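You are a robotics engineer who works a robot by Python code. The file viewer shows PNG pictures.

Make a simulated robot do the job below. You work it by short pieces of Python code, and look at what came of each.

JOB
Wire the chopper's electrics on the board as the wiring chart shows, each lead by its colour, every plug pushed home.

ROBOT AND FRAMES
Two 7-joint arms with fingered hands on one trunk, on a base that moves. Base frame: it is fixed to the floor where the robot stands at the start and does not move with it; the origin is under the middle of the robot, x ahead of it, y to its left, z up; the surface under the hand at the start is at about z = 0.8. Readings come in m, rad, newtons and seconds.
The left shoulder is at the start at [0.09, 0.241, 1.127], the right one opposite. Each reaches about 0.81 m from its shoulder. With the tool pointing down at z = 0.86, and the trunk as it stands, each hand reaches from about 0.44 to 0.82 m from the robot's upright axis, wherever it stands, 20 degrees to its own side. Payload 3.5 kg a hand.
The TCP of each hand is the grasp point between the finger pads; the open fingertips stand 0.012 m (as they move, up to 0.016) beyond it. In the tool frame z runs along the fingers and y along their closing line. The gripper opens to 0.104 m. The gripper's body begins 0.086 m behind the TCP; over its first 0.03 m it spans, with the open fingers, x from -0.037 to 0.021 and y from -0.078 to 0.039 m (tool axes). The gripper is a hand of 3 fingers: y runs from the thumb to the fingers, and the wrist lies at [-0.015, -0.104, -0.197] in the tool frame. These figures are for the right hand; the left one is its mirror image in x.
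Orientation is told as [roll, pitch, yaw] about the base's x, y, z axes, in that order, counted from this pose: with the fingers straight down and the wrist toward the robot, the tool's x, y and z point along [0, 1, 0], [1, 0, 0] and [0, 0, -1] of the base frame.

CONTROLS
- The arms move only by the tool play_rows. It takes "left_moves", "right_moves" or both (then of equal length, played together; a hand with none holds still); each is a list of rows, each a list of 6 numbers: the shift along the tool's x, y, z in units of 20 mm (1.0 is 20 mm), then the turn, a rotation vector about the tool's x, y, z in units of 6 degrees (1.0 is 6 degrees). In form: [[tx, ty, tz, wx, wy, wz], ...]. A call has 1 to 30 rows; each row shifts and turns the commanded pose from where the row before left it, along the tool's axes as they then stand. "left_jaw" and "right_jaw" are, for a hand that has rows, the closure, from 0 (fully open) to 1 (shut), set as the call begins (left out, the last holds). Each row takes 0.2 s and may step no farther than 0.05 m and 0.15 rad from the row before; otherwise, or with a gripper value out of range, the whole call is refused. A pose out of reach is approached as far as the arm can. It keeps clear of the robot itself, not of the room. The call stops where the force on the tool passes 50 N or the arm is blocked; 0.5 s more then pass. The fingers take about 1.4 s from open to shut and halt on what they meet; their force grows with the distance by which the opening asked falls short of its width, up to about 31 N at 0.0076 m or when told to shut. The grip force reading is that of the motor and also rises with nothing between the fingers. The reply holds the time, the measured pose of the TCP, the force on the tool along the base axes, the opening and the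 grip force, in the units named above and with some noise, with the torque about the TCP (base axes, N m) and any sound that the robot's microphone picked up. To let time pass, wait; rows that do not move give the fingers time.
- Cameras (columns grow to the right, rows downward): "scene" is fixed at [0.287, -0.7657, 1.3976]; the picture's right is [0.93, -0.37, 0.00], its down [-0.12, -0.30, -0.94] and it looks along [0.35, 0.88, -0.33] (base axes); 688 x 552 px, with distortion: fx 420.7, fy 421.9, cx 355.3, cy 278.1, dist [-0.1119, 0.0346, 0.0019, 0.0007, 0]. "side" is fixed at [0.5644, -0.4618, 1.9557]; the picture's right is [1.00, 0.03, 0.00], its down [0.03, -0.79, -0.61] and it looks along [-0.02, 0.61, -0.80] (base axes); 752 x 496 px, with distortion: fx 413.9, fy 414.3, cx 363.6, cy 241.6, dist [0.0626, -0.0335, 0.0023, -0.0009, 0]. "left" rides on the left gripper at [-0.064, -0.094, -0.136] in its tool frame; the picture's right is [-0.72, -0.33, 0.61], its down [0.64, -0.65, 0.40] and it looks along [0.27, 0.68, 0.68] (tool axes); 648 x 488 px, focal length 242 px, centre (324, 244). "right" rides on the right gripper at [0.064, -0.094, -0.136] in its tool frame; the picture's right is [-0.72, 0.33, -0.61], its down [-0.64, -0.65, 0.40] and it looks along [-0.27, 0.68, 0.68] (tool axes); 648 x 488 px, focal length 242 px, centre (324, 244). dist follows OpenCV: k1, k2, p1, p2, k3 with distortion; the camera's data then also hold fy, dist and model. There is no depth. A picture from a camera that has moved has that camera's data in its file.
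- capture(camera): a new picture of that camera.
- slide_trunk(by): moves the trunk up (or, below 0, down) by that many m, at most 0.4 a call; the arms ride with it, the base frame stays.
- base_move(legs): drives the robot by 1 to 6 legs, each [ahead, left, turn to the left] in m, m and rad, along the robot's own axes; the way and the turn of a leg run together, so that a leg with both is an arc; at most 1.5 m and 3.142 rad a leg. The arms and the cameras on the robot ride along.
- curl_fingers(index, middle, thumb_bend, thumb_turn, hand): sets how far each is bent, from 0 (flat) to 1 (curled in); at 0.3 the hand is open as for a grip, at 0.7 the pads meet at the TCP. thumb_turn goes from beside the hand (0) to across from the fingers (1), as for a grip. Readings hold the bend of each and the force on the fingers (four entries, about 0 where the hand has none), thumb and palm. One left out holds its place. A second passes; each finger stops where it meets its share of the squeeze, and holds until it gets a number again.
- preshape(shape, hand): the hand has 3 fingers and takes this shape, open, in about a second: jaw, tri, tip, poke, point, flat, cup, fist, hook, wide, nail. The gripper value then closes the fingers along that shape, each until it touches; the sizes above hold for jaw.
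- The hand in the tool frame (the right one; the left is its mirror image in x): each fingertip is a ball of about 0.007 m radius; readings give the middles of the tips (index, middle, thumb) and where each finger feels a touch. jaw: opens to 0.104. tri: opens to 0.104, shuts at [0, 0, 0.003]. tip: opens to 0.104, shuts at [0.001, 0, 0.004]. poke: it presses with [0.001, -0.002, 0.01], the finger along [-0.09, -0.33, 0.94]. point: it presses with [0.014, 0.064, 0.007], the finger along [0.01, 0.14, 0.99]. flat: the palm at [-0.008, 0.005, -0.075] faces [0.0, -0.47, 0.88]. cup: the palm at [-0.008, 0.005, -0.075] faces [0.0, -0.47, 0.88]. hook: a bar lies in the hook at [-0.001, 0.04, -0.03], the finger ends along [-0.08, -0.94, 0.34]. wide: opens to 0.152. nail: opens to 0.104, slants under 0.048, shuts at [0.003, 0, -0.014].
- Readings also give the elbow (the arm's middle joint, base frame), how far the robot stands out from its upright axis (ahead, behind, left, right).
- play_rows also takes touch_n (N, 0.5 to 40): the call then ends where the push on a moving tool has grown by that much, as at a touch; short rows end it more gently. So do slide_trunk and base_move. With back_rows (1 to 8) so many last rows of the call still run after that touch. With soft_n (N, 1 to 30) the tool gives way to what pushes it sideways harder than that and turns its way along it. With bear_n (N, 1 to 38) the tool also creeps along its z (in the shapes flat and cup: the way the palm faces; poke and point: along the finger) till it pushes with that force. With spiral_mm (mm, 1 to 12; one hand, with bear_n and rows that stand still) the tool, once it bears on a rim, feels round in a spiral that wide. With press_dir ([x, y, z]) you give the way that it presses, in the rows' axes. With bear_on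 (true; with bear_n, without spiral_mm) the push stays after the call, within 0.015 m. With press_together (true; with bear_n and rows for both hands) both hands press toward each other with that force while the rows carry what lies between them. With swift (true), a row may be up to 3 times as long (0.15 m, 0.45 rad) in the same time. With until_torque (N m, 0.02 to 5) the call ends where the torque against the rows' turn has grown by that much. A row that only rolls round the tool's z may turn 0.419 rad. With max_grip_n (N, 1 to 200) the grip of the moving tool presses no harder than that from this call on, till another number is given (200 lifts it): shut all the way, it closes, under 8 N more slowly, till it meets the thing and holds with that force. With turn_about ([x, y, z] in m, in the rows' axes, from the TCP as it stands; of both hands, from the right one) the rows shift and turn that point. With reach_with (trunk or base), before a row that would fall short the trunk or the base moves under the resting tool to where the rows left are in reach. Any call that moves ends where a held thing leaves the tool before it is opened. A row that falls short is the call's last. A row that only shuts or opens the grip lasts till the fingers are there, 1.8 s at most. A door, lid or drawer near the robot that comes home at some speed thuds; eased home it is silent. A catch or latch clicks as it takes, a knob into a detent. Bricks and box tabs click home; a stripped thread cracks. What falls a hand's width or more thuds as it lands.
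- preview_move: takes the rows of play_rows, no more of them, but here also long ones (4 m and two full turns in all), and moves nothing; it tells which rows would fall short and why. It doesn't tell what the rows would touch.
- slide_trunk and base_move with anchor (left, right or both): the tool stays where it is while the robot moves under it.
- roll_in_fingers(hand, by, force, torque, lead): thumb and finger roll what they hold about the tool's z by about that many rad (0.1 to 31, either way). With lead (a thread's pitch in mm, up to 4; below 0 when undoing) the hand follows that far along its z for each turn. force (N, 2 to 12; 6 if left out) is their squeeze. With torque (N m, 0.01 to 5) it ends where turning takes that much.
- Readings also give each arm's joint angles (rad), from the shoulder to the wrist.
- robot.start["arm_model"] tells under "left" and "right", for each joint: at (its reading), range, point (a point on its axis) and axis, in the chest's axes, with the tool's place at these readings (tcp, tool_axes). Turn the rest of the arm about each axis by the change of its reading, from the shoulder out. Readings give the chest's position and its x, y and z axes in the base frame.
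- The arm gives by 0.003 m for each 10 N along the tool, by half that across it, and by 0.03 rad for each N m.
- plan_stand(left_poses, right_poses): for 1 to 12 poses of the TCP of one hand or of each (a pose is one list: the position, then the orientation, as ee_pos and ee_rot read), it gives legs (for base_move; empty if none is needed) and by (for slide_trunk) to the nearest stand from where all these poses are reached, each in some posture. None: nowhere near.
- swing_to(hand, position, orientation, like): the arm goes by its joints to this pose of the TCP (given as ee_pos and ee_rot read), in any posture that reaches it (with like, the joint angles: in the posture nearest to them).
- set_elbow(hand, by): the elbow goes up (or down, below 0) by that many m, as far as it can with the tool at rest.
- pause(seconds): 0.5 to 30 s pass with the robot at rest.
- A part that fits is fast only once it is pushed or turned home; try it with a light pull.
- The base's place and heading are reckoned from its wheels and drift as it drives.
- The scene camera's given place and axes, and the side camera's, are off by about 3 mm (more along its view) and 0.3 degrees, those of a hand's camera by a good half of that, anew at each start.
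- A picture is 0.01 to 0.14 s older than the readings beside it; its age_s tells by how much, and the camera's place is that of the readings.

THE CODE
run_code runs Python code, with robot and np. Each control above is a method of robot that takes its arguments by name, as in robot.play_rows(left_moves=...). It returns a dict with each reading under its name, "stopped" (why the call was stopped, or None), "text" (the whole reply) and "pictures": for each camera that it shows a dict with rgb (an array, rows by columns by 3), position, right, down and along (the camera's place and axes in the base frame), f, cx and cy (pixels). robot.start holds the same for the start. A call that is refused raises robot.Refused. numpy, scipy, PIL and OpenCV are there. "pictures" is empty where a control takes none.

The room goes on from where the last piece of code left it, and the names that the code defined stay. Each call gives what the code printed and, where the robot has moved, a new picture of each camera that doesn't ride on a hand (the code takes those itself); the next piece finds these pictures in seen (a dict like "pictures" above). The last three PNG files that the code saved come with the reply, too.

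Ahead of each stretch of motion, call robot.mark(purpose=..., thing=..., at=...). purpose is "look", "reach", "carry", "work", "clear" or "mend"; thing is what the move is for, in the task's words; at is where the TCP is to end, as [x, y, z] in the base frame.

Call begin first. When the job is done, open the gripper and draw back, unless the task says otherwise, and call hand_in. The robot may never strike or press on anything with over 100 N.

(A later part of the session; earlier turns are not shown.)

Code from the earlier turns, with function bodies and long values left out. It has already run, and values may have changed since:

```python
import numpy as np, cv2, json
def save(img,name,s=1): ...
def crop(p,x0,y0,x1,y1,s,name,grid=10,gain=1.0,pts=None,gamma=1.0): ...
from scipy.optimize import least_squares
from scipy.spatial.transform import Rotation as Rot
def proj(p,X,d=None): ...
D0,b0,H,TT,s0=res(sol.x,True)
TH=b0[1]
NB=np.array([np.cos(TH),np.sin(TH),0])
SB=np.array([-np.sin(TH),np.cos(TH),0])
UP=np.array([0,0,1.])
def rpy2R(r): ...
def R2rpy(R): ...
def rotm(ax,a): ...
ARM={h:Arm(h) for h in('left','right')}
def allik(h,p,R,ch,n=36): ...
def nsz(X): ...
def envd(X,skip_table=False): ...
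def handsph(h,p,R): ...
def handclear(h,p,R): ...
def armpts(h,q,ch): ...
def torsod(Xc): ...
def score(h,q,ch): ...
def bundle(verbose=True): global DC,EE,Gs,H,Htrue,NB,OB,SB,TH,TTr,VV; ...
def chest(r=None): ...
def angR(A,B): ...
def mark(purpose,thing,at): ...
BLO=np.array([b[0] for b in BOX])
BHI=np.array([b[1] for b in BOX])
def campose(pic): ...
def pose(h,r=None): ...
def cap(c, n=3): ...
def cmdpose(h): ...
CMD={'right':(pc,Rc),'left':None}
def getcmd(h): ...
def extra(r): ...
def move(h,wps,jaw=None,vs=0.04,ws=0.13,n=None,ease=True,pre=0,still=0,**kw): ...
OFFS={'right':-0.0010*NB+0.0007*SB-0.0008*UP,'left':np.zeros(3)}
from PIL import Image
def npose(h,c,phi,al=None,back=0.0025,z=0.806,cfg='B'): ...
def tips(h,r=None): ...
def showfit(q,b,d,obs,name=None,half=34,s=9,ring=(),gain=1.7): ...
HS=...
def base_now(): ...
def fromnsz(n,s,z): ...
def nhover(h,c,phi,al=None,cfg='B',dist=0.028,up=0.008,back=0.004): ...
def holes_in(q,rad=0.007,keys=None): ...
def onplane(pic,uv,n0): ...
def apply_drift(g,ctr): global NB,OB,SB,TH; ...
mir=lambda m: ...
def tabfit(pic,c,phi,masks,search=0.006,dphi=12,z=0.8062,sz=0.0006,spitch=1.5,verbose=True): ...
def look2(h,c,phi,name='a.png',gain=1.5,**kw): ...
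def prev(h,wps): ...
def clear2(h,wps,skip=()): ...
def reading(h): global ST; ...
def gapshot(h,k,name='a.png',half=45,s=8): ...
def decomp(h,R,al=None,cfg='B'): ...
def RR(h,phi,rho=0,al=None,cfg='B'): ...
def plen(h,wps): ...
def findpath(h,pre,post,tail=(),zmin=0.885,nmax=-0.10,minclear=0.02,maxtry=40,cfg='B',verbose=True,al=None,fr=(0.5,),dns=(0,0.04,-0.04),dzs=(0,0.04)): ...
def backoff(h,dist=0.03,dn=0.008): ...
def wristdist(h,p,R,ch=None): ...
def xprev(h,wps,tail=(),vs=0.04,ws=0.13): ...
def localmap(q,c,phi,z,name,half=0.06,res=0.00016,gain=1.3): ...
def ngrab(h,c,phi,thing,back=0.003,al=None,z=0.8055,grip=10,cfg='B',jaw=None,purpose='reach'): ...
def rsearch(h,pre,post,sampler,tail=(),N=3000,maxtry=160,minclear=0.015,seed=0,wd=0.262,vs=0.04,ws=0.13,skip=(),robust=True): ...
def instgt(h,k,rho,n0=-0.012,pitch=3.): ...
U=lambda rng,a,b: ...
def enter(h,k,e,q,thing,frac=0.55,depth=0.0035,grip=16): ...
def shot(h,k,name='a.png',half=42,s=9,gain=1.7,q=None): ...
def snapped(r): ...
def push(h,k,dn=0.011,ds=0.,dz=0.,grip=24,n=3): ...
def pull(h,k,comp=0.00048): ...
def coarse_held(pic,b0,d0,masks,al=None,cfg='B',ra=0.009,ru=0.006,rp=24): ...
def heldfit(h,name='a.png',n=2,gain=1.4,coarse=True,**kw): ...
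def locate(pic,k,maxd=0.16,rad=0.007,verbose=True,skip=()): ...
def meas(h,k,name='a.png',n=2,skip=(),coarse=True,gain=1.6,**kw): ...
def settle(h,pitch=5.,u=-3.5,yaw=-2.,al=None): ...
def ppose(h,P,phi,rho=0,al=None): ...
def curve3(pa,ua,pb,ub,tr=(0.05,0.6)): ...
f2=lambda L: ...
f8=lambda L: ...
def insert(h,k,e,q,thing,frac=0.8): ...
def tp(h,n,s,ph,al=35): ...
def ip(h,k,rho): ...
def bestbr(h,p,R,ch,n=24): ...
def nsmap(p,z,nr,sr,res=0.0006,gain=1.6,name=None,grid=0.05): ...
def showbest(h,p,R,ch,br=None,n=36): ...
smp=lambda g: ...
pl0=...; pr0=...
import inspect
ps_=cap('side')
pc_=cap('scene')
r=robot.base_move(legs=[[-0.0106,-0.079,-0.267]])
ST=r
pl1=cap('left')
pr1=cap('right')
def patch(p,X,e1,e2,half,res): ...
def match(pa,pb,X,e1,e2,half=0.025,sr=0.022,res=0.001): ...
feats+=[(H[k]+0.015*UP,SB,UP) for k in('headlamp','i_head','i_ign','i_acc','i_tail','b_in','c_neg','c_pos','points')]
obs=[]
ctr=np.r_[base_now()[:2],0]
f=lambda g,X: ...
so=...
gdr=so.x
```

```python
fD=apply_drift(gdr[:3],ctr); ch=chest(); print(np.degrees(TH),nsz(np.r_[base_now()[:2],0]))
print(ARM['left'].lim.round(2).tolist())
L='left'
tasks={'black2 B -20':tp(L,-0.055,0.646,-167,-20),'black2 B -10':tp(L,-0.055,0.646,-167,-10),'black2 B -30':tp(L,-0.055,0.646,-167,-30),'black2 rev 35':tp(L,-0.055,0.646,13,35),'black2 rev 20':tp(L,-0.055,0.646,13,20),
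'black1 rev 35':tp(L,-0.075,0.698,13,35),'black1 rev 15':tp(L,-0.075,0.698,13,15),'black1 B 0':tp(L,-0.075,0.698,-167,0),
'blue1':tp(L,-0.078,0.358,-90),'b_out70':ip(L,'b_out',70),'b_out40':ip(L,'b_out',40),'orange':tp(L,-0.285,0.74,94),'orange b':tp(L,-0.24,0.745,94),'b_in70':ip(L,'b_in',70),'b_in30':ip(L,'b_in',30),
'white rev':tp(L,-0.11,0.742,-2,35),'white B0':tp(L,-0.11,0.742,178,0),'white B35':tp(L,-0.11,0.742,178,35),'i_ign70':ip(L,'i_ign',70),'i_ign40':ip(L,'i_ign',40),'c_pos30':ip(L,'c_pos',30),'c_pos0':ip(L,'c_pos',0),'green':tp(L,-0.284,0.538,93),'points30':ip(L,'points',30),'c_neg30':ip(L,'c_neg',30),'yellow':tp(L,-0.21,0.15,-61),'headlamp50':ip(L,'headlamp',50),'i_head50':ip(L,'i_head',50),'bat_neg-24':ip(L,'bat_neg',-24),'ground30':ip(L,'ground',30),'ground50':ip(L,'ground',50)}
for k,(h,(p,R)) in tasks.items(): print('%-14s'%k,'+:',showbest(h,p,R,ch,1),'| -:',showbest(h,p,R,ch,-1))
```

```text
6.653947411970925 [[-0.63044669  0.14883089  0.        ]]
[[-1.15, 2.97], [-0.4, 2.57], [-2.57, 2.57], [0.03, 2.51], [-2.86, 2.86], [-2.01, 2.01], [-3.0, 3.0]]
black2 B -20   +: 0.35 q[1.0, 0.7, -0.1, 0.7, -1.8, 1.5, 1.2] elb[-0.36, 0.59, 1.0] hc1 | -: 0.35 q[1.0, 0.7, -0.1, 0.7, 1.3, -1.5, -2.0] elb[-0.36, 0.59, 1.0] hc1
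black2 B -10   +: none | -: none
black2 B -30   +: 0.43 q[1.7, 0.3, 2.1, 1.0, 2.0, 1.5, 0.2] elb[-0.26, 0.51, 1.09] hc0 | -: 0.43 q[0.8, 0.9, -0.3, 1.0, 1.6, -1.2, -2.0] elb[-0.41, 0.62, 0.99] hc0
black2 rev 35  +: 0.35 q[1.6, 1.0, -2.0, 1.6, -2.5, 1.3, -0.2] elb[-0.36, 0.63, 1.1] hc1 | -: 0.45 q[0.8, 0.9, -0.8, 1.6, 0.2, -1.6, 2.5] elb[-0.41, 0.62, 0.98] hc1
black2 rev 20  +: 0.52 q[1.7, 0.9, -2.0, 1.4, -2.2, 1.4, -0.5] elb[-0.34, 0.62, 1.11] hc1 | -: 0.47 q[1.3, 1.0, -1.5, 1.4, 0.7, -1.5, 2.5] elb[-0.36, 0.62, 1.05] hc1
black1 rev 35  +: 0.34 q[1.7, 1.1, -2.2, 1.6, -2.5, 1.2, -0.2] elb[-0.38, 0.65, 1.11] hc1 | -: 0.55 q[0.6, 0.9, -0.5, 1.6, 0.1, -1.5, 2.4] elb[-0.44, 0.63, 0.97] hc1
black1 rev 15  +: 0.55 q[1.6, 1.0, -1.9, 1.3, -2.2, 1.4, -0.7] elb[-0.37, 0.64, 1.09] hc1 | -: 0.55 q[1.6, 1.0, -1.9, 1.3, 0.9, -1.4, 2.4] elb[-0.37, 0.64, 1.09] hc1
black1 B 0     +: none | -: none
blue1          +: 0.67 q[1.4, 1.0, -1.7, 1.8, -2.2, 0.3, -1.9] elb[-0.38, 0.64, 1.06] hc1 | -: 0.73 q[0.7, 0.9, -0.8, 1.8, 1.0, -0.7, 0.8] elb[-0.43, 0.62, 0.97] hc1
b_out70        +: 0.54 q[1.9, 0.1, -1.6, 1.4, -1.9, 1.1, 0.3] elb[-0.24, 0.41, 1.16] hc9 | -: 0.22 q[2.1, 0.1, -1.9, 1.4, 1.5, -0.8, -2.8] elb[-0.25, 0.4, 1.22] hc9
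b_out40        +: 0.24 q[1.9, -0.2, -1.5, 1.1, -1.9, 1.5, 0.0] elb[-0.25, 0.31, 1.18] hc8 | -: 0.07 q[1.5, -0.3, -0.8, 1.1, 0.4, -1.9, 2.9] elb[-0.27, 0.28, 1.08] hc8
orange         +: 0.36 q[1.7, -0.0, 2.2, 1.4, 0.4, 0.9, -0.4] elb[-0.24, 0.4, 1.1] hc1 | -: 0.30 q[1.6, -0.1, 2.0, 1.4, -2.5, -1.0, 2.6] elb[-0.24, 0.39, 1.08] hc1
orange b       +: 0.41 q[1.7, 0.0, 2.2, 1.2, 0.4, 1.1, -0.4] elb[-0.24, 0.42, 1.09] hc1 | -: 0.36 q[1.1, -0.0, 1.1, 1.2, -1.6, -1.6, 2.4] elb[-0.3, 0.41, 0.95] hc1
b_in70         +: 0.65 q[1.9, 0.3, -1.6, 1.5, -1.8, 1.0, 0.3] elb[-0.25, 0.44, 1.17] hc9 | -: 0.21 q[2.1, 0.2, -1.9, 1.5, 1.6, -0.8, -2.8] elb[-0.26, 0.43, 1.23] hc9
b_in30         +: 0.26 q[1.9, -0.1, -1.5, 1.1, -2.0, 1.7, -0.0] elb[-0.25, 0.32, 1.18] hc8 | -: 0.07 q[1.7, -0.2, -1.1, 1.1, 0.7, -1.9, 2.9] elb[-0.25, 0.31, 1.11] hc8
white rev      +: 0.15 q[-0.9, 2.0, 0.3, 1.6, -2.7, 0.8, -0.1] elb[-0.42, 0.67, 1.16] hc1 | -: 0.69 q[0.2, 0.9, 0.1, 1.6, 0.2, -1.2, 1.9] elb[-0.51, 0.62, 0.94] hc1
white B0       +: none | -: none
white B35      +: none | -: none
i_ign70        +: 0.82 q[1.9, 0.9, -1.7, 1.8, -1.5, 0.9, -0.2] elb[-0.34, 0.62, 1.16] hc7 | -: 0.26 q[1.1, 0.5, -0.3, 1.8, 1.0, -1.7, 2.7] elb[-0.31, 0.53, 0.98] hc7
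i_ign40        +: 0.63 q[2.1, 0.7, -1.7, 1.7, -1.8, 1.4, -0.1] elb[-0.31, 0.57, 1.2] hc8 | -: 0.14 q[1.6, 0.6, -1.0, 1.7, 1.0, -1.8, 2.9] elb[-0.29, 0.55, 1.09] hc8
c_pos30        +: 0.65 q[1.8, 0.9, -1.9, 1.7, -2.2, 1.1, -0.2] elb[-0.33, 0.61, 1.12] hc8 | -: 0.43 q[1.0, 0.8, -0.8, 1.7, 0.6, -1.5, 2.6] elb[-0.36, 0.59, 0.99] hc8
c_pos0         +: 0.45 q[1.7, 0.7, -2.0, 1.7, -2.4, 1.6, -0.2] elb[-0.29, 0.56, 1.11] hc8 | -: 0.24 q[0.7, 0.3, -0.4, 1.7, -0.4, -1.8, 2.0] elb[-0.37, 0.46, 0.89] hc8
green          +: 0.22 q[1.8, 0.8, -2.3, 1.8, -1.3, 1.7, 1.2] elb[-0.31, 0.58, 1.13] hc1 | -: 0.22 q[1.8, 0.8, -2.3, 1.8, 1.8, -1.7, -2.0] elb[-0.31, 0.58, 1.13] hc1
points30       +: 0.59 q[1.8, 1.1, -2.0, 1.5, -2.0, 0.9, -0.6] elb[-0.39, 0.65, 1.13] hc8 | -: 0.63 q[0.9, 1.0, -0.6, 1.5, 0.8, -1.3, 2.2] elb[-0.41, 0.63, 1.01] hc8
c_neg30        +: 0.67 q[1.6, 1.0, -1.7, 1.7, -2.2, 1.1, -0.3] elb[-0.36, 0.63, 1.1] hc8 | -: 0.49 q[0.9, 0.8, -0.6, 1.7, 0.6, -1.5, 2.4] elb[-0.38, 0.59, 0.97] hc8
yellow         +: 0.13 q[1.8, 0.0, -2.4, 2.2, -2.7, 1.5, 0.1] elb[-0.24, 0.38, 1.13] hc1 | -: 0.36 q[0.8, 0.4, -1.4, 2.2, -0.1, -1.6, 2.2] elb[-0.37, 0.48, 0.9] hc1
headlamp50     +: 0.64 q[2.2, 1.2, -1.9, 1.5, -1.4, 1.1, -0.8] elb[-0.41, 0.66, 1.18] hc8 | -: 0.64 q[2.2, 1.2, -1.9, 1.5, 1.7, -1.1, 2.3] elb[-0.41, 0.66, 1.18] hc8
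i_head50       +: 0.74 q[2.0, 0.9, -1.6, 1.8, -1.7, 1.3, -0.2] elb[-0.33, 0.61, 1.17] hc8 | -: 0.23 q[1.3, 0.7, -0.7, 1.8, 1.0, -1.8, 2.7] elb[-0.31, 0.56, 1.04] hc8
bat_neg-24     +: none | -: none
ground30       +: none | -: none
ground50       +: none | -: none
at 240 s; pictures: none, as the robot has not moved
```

```python
L='left'; THd=np.degrees(TH)
ps_=cap('side'); 
nsmap(ps_,0.806,(-0.2,0.1),(0.55,0.85),res=0.0004,gain=2.0,name='a.png',grid=0.02)
nsmap(pl1,0.806,(-0.2,0.25),(0.5,0.85),res=0.0005,gain=1.8,name='b.png',grid=0.02)
for n_,s_ in((-0.28,-0.02),(-0.24,-0.02),(-0.32,-0.02)):
  for ph in(-175,-150,-120,-90,-60):
    print(n_,s_,ph,[bestbr(L,*tp(L,n_,s_,ph,al)[1],ch) for al in(-25,0,20)])
cb=fromnsz(-0.055,0.646,0.806); phb=-167+THd; alb=np.radians(-25)
hv=nhover(L,cb,phb,al=alb,up=0.012); g2=npose(L,cb,phb,alb)
print(cmdpose(L)[2],prev(L,[hv,g2]),clear2(L,[hv]))
```

```text
-0.28 -0.02 -175 [' 0.2/ 0.4', ' 0.3/ 0.4', ' 0.2/ 0.4']
-0.28 -0.02 -150 [' 0.1/ 0.1', ' 0.4/ 0.4', ' 0.5/ 0.5']
-0.28 -0.02 -120 ['-1.0/-0.1', ' 0.2/ 0.3', ' 0.2/ 0.4']
-0.28 -0.02 -90 ['-1.0/-1.0', ' 0.1/ 0.1', ' 0.1/ 0.1']
-0.28 -0.02 -60 ['-1.0/-1.0', '-1.0/-1.0', '-0.1/-0.1']
-0.24 -0.02 -175 [' 0.3/ 0.4', ' 0.2/ 0.4', ' 0.3/ 0.4']
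-0.24 -0.02 -150 [' 0.2/ 0.2', ' 0.4/ 0.4', ' 0.4/ 0.5']
-0.24 -0.02 -120 [' 0.0/ 0.0', ' 0.3/ 0.3', ' 0.3/ 0.5']
-0.24 -0.02 -90 ['-1.0/-1.0', ' 0.1/ 0.1', ' 0.2/ 0.3']
-0.24 -0.02 -60 ['-1.0/-1.0', '-1.0/-1.0', ' 0.1/ 0.1']
-0.32 -0.02 -175 [' 0.1/ 0.1', ' 0.4/ 0.4', ' 0.1/ 0.4']
-0.32 -0.02 -150 ['-0.2/-0.2', ' 0.3/ 0.3', ' 0.5/ 0.5']
-0.32 -0.02 -120 ['-1.0/-1.0', '-0.0/-0.0', ' 0.2/ 0.2']
-0.32 -0.02 -90 ['-1.0/-1.0', '-0.2/-0.2', '-0.2/-0.2']
-0.32 -0.02 -60 ['-1.0/-1.0', '-1.0/-1.0', '-0.4/-0.4']
0.000682508126630732 (False, 'left hand would fall short: row 12, 13 (row 12: joint 1, 5 at its end (1 is at the shoulder); short by 0.004 m and 0.017 rad; another posture of the arm reaches the last pose; with reach_with the robot looks for a place from which the rows are in reach)', 13) [(260, 99), (254, 99), (241, 99), (224, 99), (204, 99), (186, 99), (171, 99), (156, 99), (140, 99), (124, 99), (108, 99), (98, 99), (86, 99), (62, 99), (49, 99), (37, 99)]
at 240 s; pictures: scene, side, a.png, b.png
```

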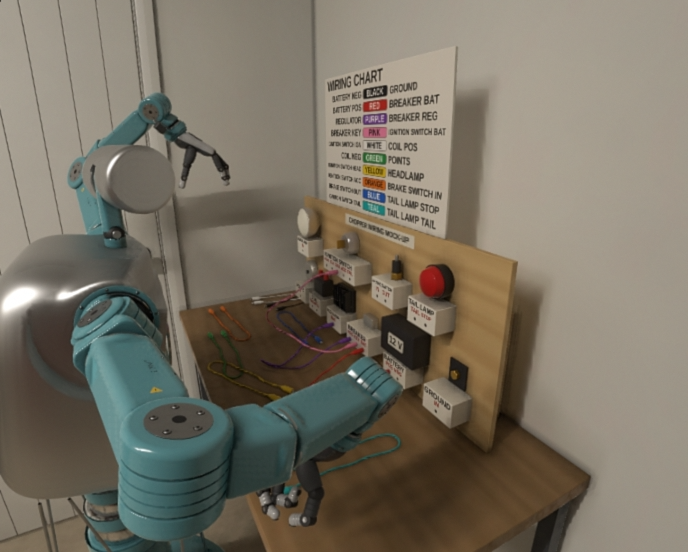

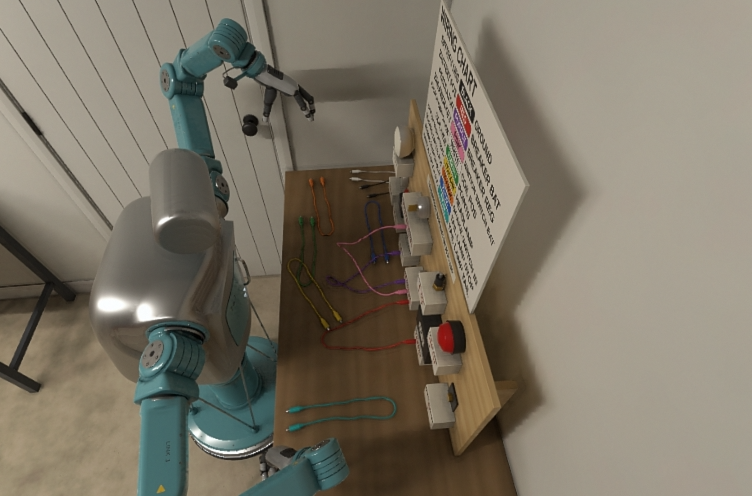

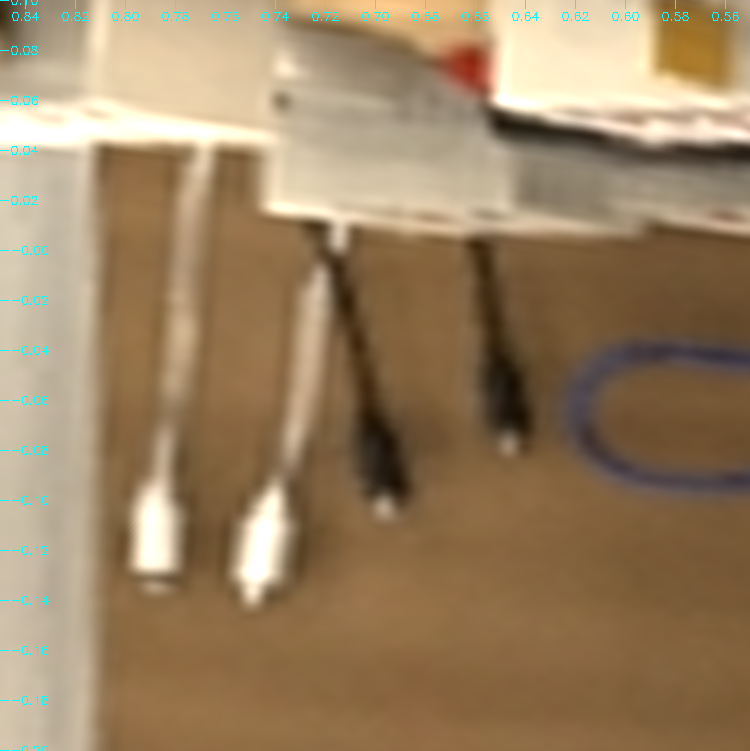

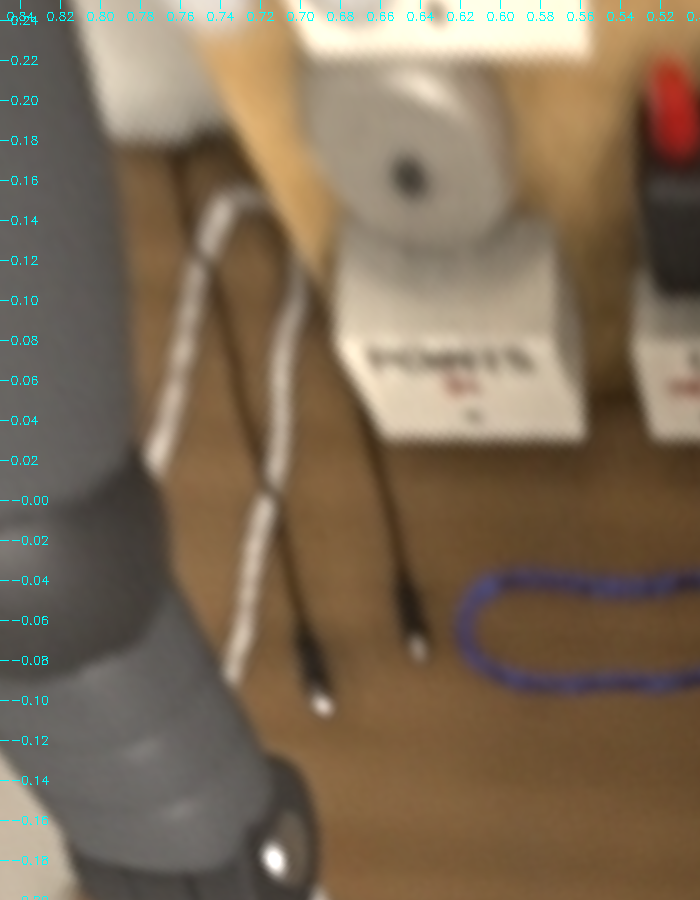

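```python
def jpath(h,q0,q1,ch=None,n=13,verbose=True):
    ch=ch or chest(); out=[]
    for t in np.linspace(0,1,n):
        q=np.array(q0)+t*(np.array(q1)-np.array(q0)); p,R,_,_=ARM[h].fk(q); p=ch[0]+ch[1]@p; R=ch[1]@R; Xc,X=armpts(h,q,ch)
        out.append(np.r_[nsz(p)[0],handclear(h,p,R),envd(X).min()-0.06,torsod(Xc[1:]).min()-0.05,torsod((handsph(h,p,R)[0]-ch[0])@ch[1]).min()])
    out=np.array(out)
    if verbose: print(out.round(3))
    return out
q0=np.array(ST['left_joint angles'])
cb=fromnsz(-0.056,0.647,0.806)
hv=nhover(L,cb,phb,al=alb,up=0.012); pre=(hv[0]-0.05*hv[1][:,2]+0.02*UP-0.01*NB,hv[1]); print(nsz(pre[0]))
S_=[(score(L,q_,ch),q_) for q_,e_,_ in allik(L,*pre,ch,24)]
for s_,q_ in S_:
    if s_>0.3:
        o=jpath(L,q0,q_,verbose=False); print(round(s_,2),q_.round(2),'dq',np.abs(q_-q0).max().round(2),o[:,3:].min(0).round(3))
```

```text
[[-0.08613669  0.64183793  0.89706024]]
0.31 [ 0.76  0.81  0.2   1.29  1.3  -1.7  -1.66] dq 2.22 [0.026 0.009 0.196 0.201]
0.31 [ 0.76  0.81  0.2   1.29 -1.85  1.7   1.48] dq 4.03 [0.026 0.009 0.196 0.201]
0.46 [ 0.74  0.96  0.01  1.29  1.5  -1.54 -1.63] dq 2.19 [0.034 0.01  0.213 0.201]
0.46 [ 0.74  0.96  0.01  1.29 -1.64  1.54  1.51] dq 3.82 [0.034 0.01  0.213 0.201]
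0.4 [ 0.77  1.11 -0.23  1.29  1.71 -1.38 -1.63] dq 2.19 [0.039 0.01  0.213 0.201]
0.4 [ 0.77  1.11 -0.23  1.29 -1.43  1.38  1.51] dq 3.61 [0.036 0.01  0.213 0.201]
0.36 [ 2.03  1.33 -2.09  1.29  2.44 -0.95 -1.89] dq 2.65 [0.031 0.013 0.213 0.201]
0.36 [ 2.03  1.33 -2.09  1.29 -0.7   0.95  1.26] dq 2.89 [0.006 0.013 0.213 0.201]
0.4 [-0.75  1.92  0.49  1.29 -0.39  0.87  1.08] dq 2.57 [-0.024  0.052  0.213  0.201]
0.46 [-0.63  2.07  0.17  1.29 -0.04  0.83  0.87] dq 2.44 [-0.025  0.052  0.213  0.201]
0.35 [-0.62  2.22 -0.06  1.29  0.3   0.85  0.65] dq 2.47 [-0.018  0.052  0.21   0.201]
0.36 [2.12 0.28 2.21 1.29 1.59 1.5  0.17] dq 3.11 [-0.161 -0.078  0.124  0.201]
0.35 [1.98 0.2  2.03 1.29 1.79 1.66 0.19] dq 3.27 [-0.182 -0.079  0.116  0.201]
at 240 s; pictures: none, as the robot has not moved
```

```python
q1=np.array([0.74,0.96,0.01,1.29,1.5,-1.54,-1.63])
jpath(L,q0,q1)
for t in np.linspace(0,1,9):
    q=q0+t*(q1-q0); Xc,X=armpts(L,q,ch); print(round(t,2),nsz(X[2])[0].round(3),nsz(X[-1])[0].round(3),envd(X).round(3))
for s_,q_ in S_:
    if s_>0.1 and q_[5]<0 and q_[4]>0:
        o=jpath(L,q0,q_,verbose=False); print(round(s_,2),q_.round(2),'dq',np.abs(q_-q0).max().round(2),o[:,3:].min(0).round(3))
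# the knob, by triangulation
print(proj(ps_,fromnsz(-0.48,0.765,1.04)),proj(pl0,fromnsz(-0.48,0.765,1.04)))
crop(ps_,215,90,295,160,8,'a.png',gain=1.5); crop(pl0,300,380,400,460,8,'b.png',gain=1.3)
```

```text
[[-0.303  0.494  1.28   0.261  0.145  0.213  0.201]
 [-0.289  0.527  1.274  0.218  0.127  0.223  0.238]
 [-0.273  0.561  1.262  0.177  0.113  0.233  0.276]
 [-0.256  0.592  1.244  0.138  0.102  0.241  0.312]
 [-0.239  0.621  1.219  0.104  0.078  0.247  0.33 ]
 [-0.22   0.645  1.189  0.074  0.052  0.25   0.349]
 [-0.201  0.665  1.155  0.055  0.031  0.252  0.368]
 [-0.181  0.679  1.116  0.047  0.018  0.251  0.388]
 [-0.161  0.686  1.074  0.039  0.015  0.248  0.409]
 [-0.141  0.686  1.031  0.034  0.01   0.242  0.428]
 [-0.122  0.679  0.986  0.037  0.023  0.235  0.444]
 [-0.103  0.664  0.942  0.046  0.036  0.225  0.455]
 [-0.086  0.642  0.898  0.063  0.052  0.214  0.459]]
0.0 [-0.589  0.635  1.306] [-0.408  0.509  1.478] [0.307 0.264 0.205 0.236 0.257 0.281 0.311]
0.12 [-0.576  0.66   1.269] [-0.392  0.573  1.461] [0.294 0.234 0.18  0.202 0.211 0.225 0.247]
0.25 [-0.56   0.678  1.23 ] [-0.371  0.632  1.431] [0.283 0.206 0.162 0.173 0.169 0.177 0.188]
0.38 [-0.541  0.69   1.188] [-0.347  0.682  1.389] [0.276 0.184 0.124 0.146 0.135 0.136 0.138]
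0.5 [-0.521  0.694  1.147] [-0.317  0.721  1.337] [0.271 0.17  0.091 0.123 0.112 0.106 0.104]
0.62 [-0.499  0.691  1.106] [-0.285  0.746  1.278] [0.27  0.165 0.076 0.084 0.101 0.088 0.094]
0.75 [-0.476  0.681  1.067] [-0.249  0.756  1.213] [0.272 0.171 0.084 0.07  0.101 0.094 0.084]
0.88 [-0.452  0.664  1.031] [-0.213  0.75   1.148] [0.278 0.183 0.101 0.093 0.114 0.112 0.09 ]
1.0 [-0.429  0.64   0.998] [-0.178  0.728  1.084] [0.286 0.199 0.126 0.127 0.144 0.134 0.112]
0.31 [ 0.76  0.81  0.2   1.29  1.3  -1.7  -1.66] dq 2.22 [0.026 0.009 0.196 0.201]
0.46 [ 0.74  0.96  0.01  1.29  1.5  -1.54 -1.63] dq 2.19 [0.034 0.01  0.213 0.201]
0.4 [ 0.77  1.11 -0.23  1.29  1.71 -1.38 -1.63] dq 2.19 [0.039 0.01  0.213 0.201]
0.29 [ 0.93  1.25 -0.6   1.29  1.93 -1.22 -1.68] dq 2.23 [0.04  0.01  0.213 0.201]
0.25 [ 1.37  1.34 -1.24  1.29  2.16 -1.07 -1.76] dq 2.32 [0.035 0.012 0.213 0.201]
0.36 [ 2.03  1.33 -2.09  1.29  2.44 -0.95 -1.89] dq 2.65 [0.031 0.013 0.213 0.201]
0.11 [-0.75  1.92  0.49  1.29  2.75 -0.87 -2.06] dq 2.62 [0.063 0.052 0.213 0.201]
0.16 [ 0.82  0.67  0.38  1.29  1.08 -1.85 -1.72] dq 2.28 [0.018 0.007 0.177 0.201]
[[248.84875267 131.07853089]] [[371.00859118 415.50583768]]
at 240 s; pictures: a.png, b.png
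```

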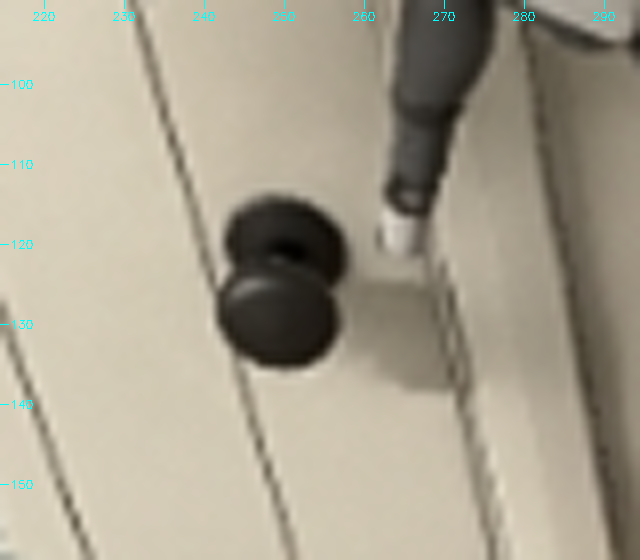

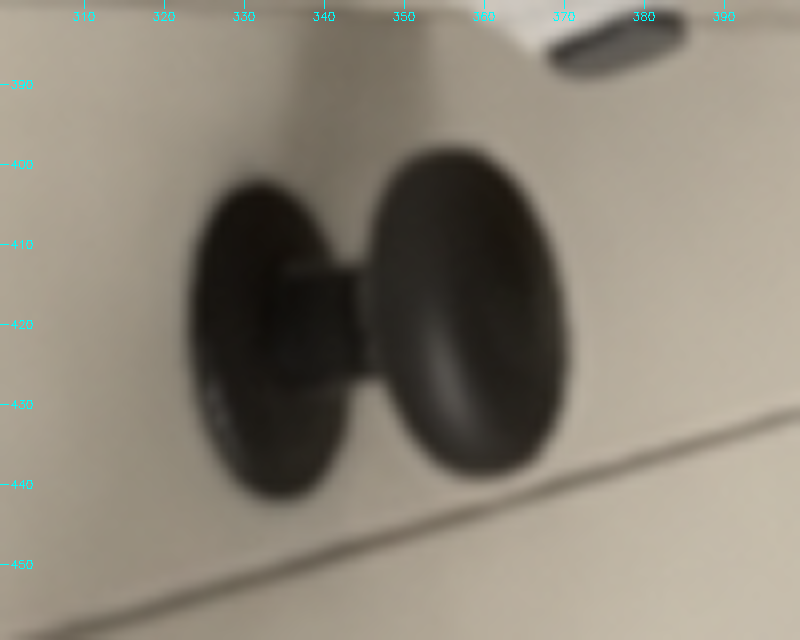

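```python
pre=(hv[0]-0.05*hv[1][:,2]+0.025*UP-0.012*NB-0.03*SB,hv[1])
S_=[(np.abs(q_-q1).sum(),q_) for q_,e_,_ in allik(L,*pre,ch,48)]; q1=min(S_,key=lambda t:t[0])[1]; print(q1.round(2),score(L,q1,ch),jpath(L,q0,q1,verbose=False)[:,3:].min(0))
mark('reach','black lead',hv[0])
ST=robot.preshape(shape='nail',hand='left')
r=robot.swing_to(hand='left',position=[float(x) for x in pre[0]],orientation=[float(x) for x in R2rpy(pre[1])],like=[float(x) for x in q1]); ST=r; CMD[L]=None
print(r['stopped'],extra(r),r['left_joint angles'],r['time']); print(nsz(getcmd(L)[0]),nsz(pre[0]),angR(getcmd(L)[1],pre[1]))
g2=npose(L,cb,phb,alb); ok=prev(L,[hv,g2]); print(ok)
if ok[0] and not r['stopped']:
    move(L,[hv],jaw=0.8,n=6); print(ST['left_joint angles'])
    pic=cap(L,3); save(np.clip(pic['rgb']*1.5,0,255).astype(np.uint8),'b.png',2)
    o=holes_in(pic,rad=0.008); print({k:(g['uv']-proj(pic,H[k])[0]).round(1).tolist() for k,g in o.items()})
    cb2,phb2,q=look2(L,cb,phb,gain=2.2,search=0.008); print(nsz(cb2))
```

```text
[ 0.69  0.98 -0.02  1.42  1.53 -1.48 -1.52] 0.5300807320018441 [0.06130442 0.01481087 0.21272992 0.20076452]
None [] [0.803, 0.745, -0.003, 1.616, 0.632, -1.758, 0.239] 243.8
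[[-0.08783079  0.61181627  0.90184546]] [[-0.08813669  0.61183793  0.90206024]] 1.6890516422848723
(True, 'every row is in reach', 13)
Traceback (most recent call last):
  File "code160", line 9, in <module>
    move(L,[hv],jaw=0.8,n=6); print(ST['left_joint angles'])
    ~~~~^^^^^^^^^^^^^^^^^^^^
  File "code50", line 23, in move
    r=play(h,path([getcmd(h)]+wps,vs,ws,n,ease),jaw,pre,still,**kw); brief(h); return r
  File "code50", line 15, in play
    r=robot.play_rows(**a,**kw); ST=r; LOG.append({k:v for k,v in r.items() if k!='pictures'})
Refused: row 1 steps farther than a row can; nothing moved
at 245 s; pictures: scene, side
```

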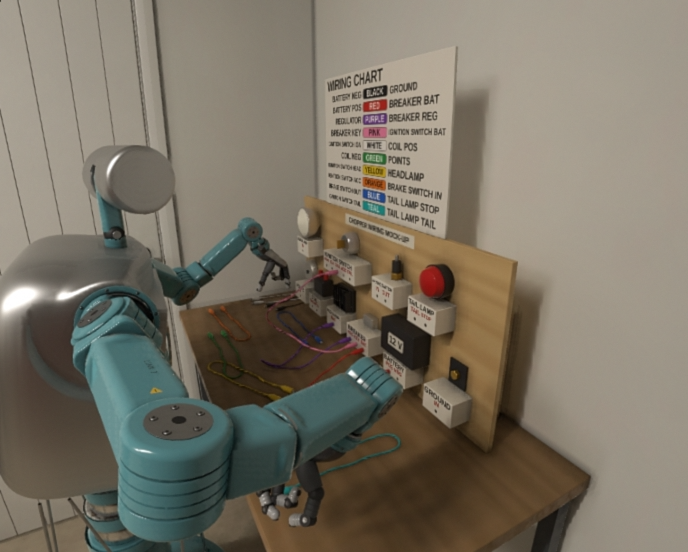

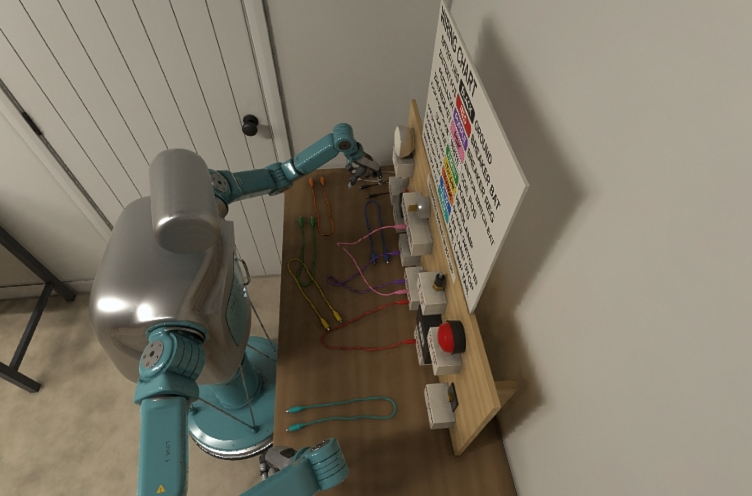

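```python
print(R2rpy(pre[1]),ST['left_ee_rot'],angR(rpy2R(R2rpy(pre[1])),pre[1]),angR(rpy2R(ST['left_ee_rot']),getcmd(L)[1]))
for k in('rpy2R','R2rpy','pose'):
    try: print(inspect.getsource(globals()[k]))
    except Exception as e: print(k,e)
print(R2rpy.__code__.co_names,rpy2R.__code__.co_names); print(globals().get('R0'))
print(ST['text']); print(getcmd(L)[1].round(2),pose(L)[1].round(2),pre[1].round(2),handclear(L,*getcmd(L)))
pic=cap(L,3); save(np.clip(pic['rgb']*1.5,0,255).astype(np.uint8),'b.png',2)
```

```text
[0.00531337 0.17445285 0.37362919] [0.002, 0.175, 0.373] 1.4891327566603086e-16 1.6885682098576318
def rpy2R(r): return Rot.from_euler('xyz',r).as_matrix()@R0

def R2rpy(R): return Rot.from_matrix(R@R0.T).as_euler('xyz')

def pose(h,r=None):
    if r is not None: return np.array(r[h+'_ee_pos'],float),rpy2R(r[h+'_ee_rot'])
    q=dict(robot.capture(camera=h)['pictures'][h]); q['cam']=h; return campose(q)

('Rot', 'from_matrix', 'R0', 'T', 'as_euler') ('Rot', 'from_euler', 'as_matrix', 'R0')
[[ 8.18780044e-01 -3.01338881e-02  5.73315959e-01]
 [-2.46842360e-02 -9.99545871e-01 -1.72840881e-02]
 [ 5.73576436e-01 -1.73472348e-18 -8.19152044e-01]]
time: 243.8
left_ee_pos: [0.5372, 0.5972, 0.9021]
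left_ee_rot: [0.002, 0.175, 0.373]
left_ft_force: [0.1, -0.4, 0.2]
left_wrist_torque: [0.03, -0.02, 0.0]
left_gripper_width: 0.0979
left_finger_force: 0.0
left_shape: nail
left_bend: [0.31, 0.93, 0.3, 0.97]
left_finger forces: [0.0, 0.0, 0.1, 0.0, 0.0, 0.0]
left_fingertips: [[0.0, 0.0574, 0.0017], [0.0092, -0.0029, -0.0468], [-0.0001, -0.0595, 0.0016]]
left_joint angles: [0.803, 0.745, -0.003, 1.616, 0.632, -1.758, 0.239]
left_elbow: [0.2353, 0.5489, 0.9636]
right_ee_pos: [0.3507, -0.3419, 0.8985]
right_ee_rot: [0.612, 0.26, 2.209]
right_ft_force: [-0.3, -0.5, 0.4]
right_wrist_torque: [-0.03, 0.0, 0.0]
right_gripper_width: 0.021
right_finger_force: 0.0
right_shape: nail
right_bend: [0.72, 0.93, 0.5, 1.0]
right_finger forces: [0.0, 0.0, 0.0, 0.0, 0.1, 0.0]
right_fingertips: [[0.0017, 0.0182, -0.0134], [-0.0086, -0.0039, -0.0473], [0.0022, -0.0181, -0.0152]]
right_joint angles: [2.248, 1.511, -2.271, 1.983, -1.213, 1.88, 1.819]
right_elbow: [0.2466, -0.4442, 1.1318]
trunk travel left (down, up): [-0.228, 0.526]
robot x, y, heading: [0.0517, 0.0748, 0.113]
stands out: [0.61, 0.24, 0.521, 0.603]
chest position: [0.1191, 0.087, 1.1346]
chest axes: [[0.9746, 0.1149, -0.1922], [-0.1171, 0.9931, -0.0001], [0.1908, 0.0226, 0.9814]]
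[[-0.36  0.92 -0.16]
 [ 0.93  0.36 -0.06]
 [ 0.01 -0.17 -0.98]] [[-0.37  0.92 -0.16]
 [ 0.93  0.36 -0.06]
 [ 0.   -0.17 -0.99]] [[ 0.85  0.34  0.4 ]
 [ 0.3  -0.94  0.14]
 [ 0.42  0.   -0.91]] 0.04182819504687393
at 247 s; pictures: b.png
```

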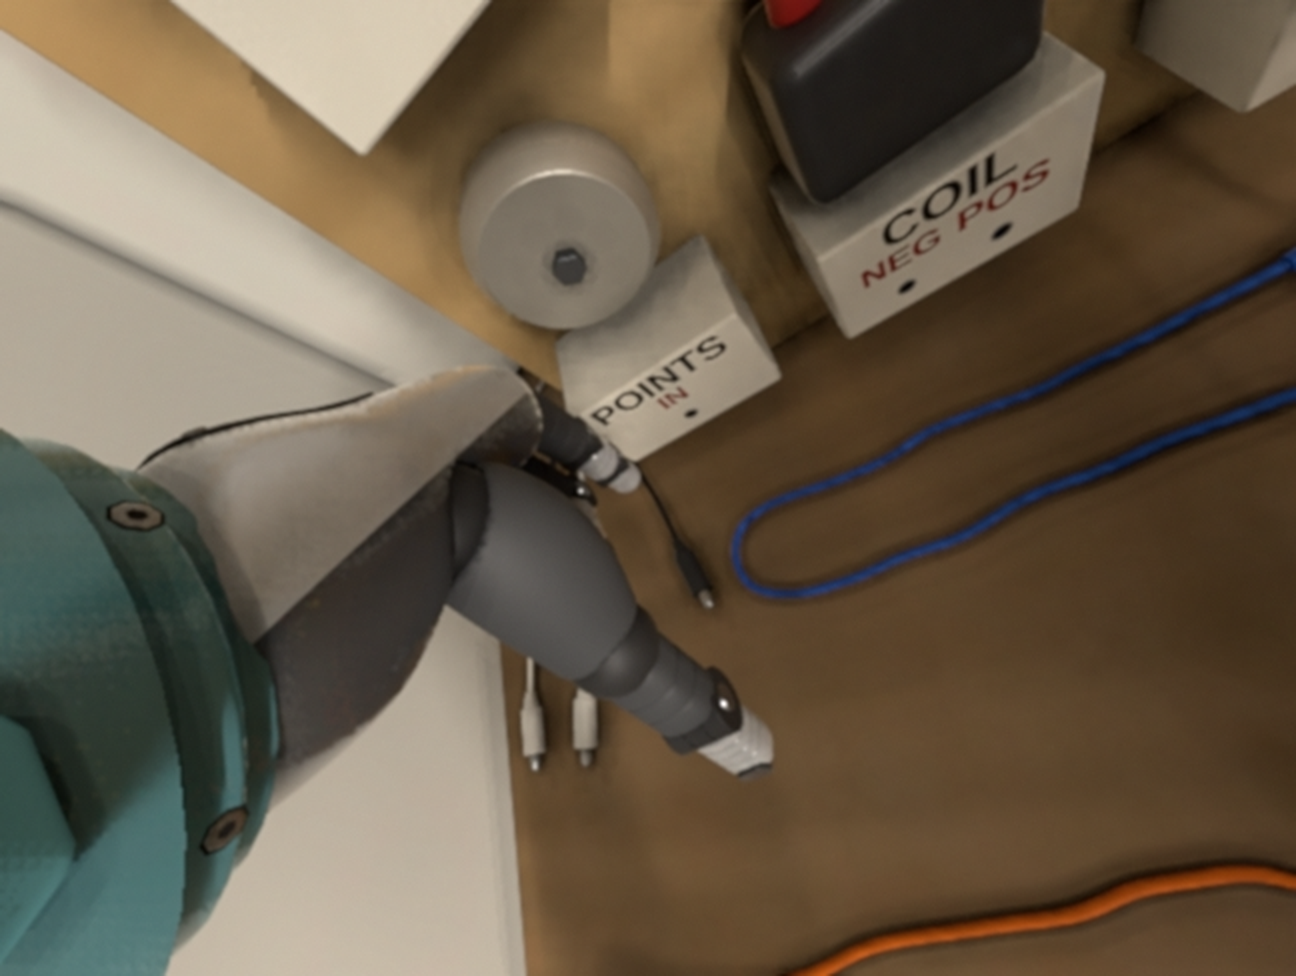

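```python
_RZ=np.array([[0.,1,0],[1,0,0],[0,0,-1]])
def rpy2R(r): return Rot.from_euler('xyz',r).as_matrix()@np.array([[0.,1,0],[1,0,0],[0,0,-1]])
def R2rpy(R): return Rot.from_matrix(R@np.array([[0.,1,0],[1,0,0],[0,0,-1]]).T).as_euler('xyz')
print(angR(rpy2R(ST['left_ee_rot']),getcmd(L)[1]))
o=holes_in(pic,rad=0.008); print({k:(g['uv']-proj(pic,H[k])[0]).round(1).tolist() for k,g in o.items()})
q,o=locate(pic,'points',maxd=0.2)
print('meas-cmd',((nsz(campose(pic)[0])-nsz(getcmd(L)[0]))*1e3).round(1),'true-meas',((nsz(campose(q)[0])-nsz(campose(pic)[0]))*1e3).round(1))
for k,uv in o.items(): print(k,((nsz(onplane(pic,uv,0))-nsz(H[k]))*1e3).round(1))
cb2,phb2,(b_,d_),ob_=tabfit(pic,cb,phb,[],search=0.008); print(nsz(cb2),phb2-THd)
p_,R_=campose(pic); showfit(pic,R_.T@(b_-p_),R_.T@d_,ob_,'a.png',half=45,s=8,gain=2.2)
hv=nhover(L,cb2,phb2,al=alb,up=0.012); print(prev(L,[hv,npose(L,cb2,phb2,alb)]),clear2(L,[hv]))
```

```text
0.003142092975773798
{'points': [2.8, -3.4], 'c_neg': [4.7, -4.7], 'c_pos': [5.6, -5.2]}
holes {'points': [0.0, -0.1], 'c_neg': [0.2, 0.0], 'c_pos': [0.2, 0.3]} true-cmd [-0.9  3.2  0.2]
meas-cmd [[ 0.1 -1.2  1.5]] true-meas [[-0.9  4.3 -1.2]]
points [[ 0.  -4.9  2.7]]
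c_neg [[ 0.  -4.2  2.4]]
c_pos [[ 0.  -4.   2.1]]
plug [0.564  0.633  0.8062] phi -163.1 pitch -0.1 n 70 mad 0.66
[[-0.05699404  0.64363826  0.80616129]] -169.76086212871272
(True, 'every row is in reach', 14) [(41, 99), (40, 99), (37, 99), (35, 99), (33, 99), (32, 99), (33, 99), (35, 99), (37, 99), (38, 99), (39, 99), (40, 99), (42, 99), (44, 99), (40, 99), (37, 99)]
at 249 s; pictures: scene, side, a.png
```

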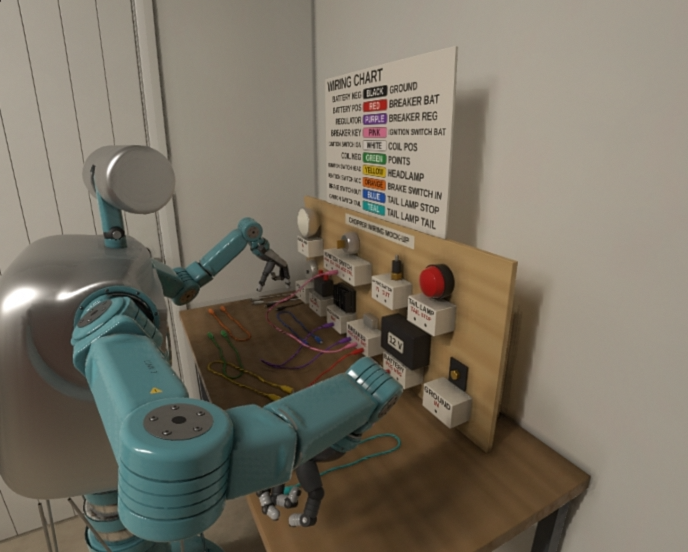

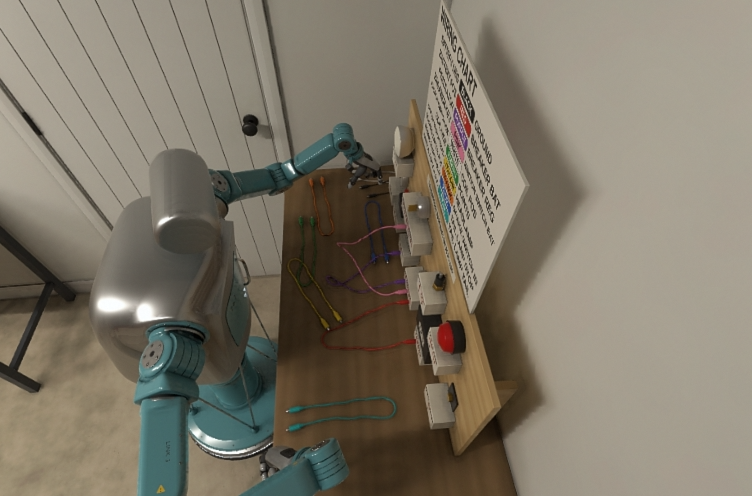

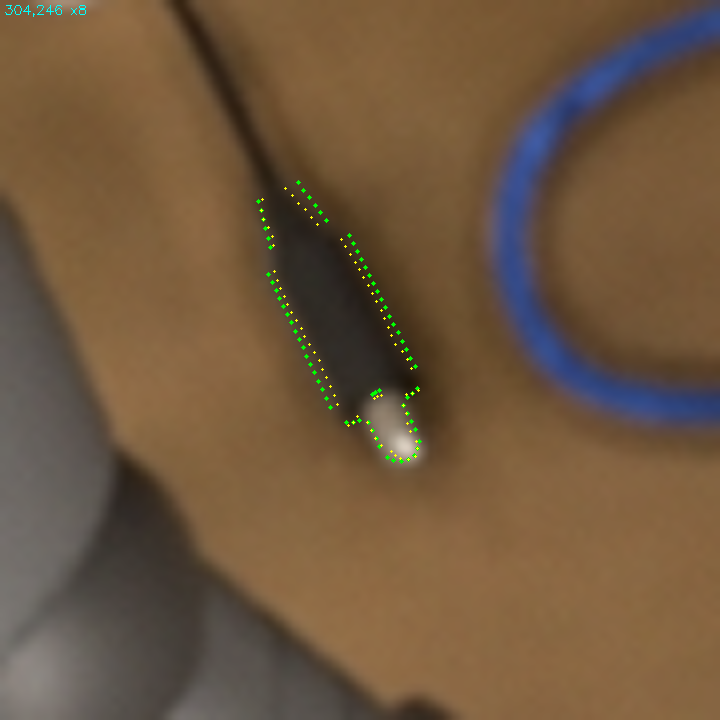

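```python
picL0=pic; OFFS[L]=-0.0009*NB+0.0032*SB
mark('reach','black lead',hv[0])
move(L,[hv],jaw=0.8); print(ST['left_joint angles'],tips(L),tips('right'))
cb3,phb3,q=look2(L,cb2,phb2,gain=2.2,search=0.006); print(nsz(cb3),phb3-THd)
pr=cap('right',3); picL1=q
a=np.clip(q['rgb']*1.6,0,255).astype(np.uint8); b=np.clip(pr['rgb'][:,::-1]*1.2,0,255).astype(np.uint8)
Image.fromarray(np.hstack([a,b])).save('b.png')
```

```text
t 252.9 left pos [0.5645, 0.6326, 0.8318] F(n,s,z) [ 0.3 -0.6 -0.1] w 0.0209 gf 0.1 touch None []
[0.857, 0.815, -0.044, 0.986, 1.388, -1.517, -1.885] [[-0.0022  0.0179 -0.0137]
 [ 0.0094 -0.0039 -0.0472]
 [-0.0017 -0.0178 -0.0152]] [[ 0.0017  0.0182 -0.0134]
 [-0.0086 -0.0039 -0.0473]
 [ 0.0022 -0.0181 -0.0152]]
plug [0.5616 0.6351 0.8061] phi -160.0 pitch 0.1 n 49 mad 0.37
[[-0.05910765  0.64600316  0.80614564]] -166.6654356553087
at 253 s; pictures: scene, side, a.png, b.png
```

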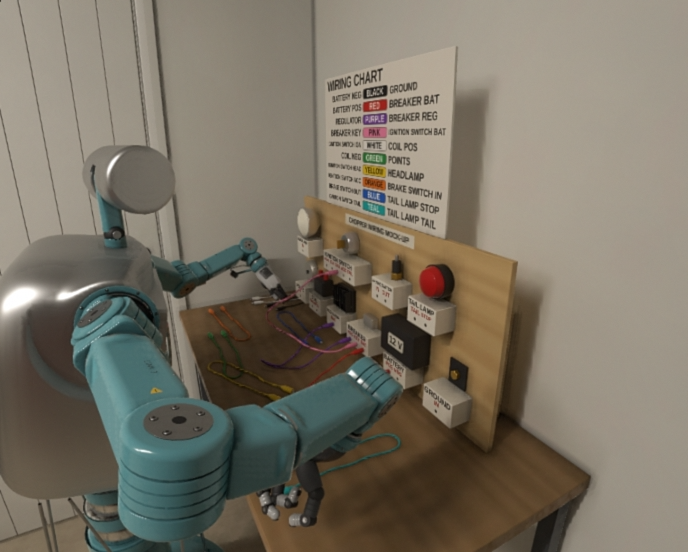

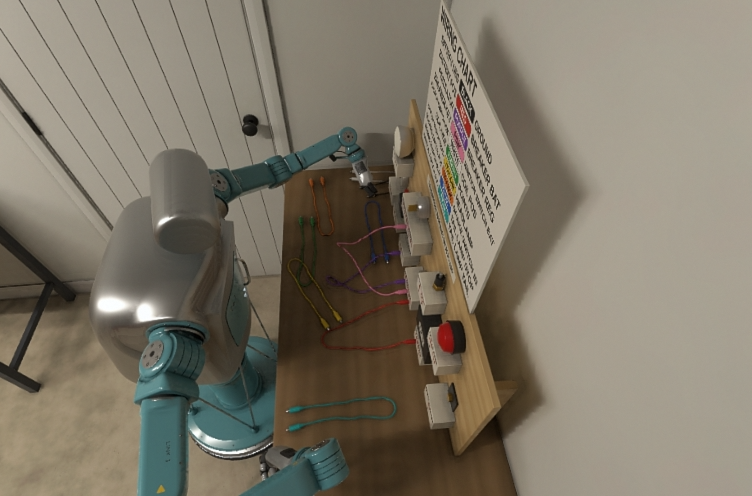

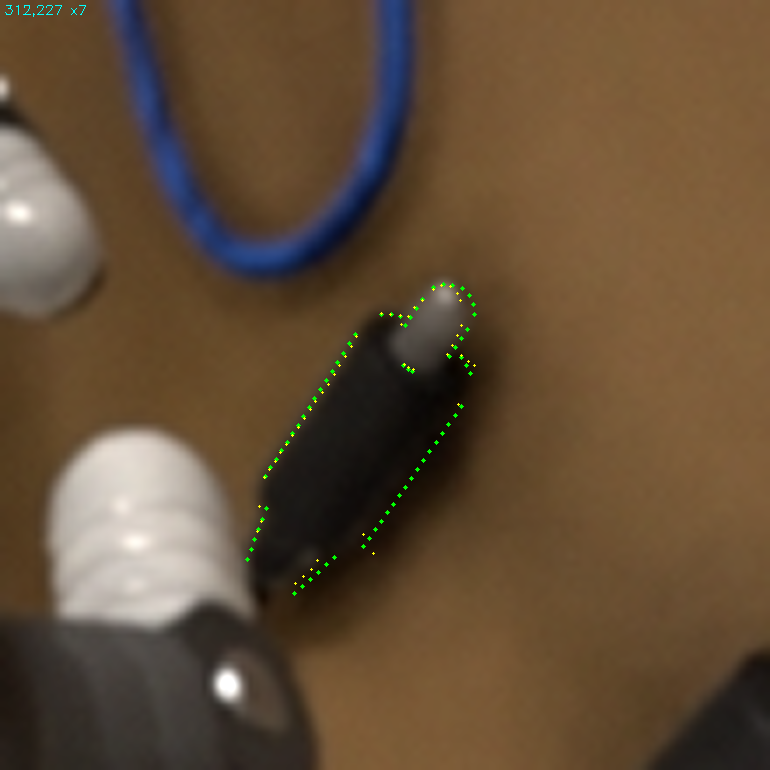

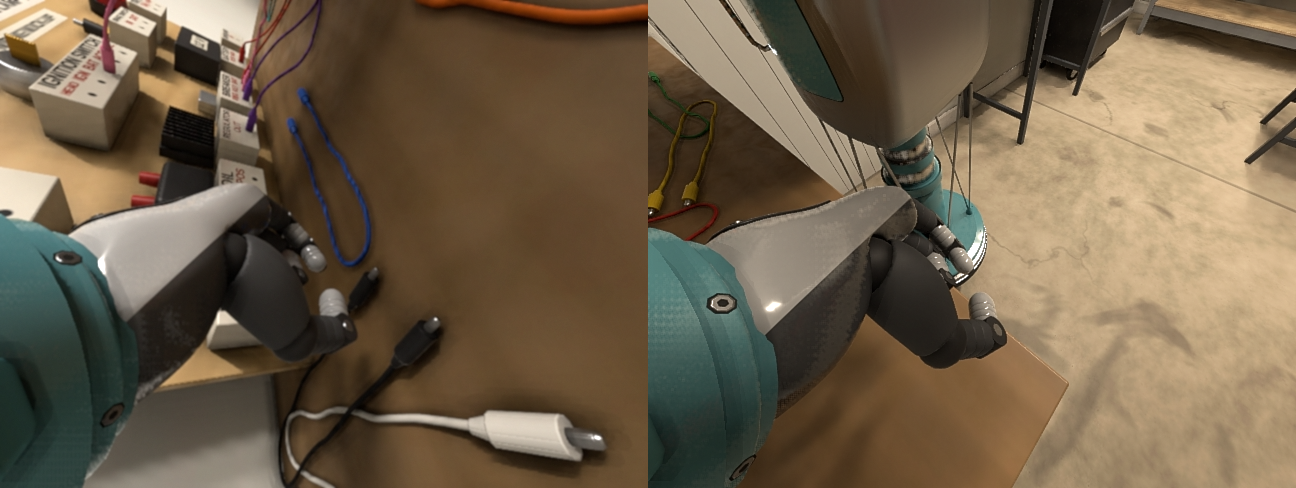

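```python
def tippx(pic,h):
    p,R=campose(pic); return proj(pic,p+tips(h)@R.T)
tl=tippx(picL1,L); tr=tippx(pr,'right'); tr[:,0]=647-tr[:,0]; print(tl.round(1),tr.round(1))
def cr(img,g,pts):
    a=cv2.resize(np.clip(img[225:365,265:385]*g,0,255).astype(np.uint8),None,fx=6,fy=6,interpolation=cv2.INTER_CUBIC)
    for u in pts: cv2.circle(a,(int((u[0]-265+0.5)*6),int((u[1]-225+0.5)*6)),3,(0,255,0),-1)
    return a
Image.fromarray(np.hstack([cr(picL1['rgb'],1.5,tl),cr(pr['rgb'][:,::-1],1.2,tr)])).save('a.png')
```

```text
[[314.9 262. ]
 [275.9 280. ]
 [329.7 301.7]] [[314.  265.8]
 [275.8 283.8]
 [330.3 306.1]]
at 253 s; pictures: a.png
```

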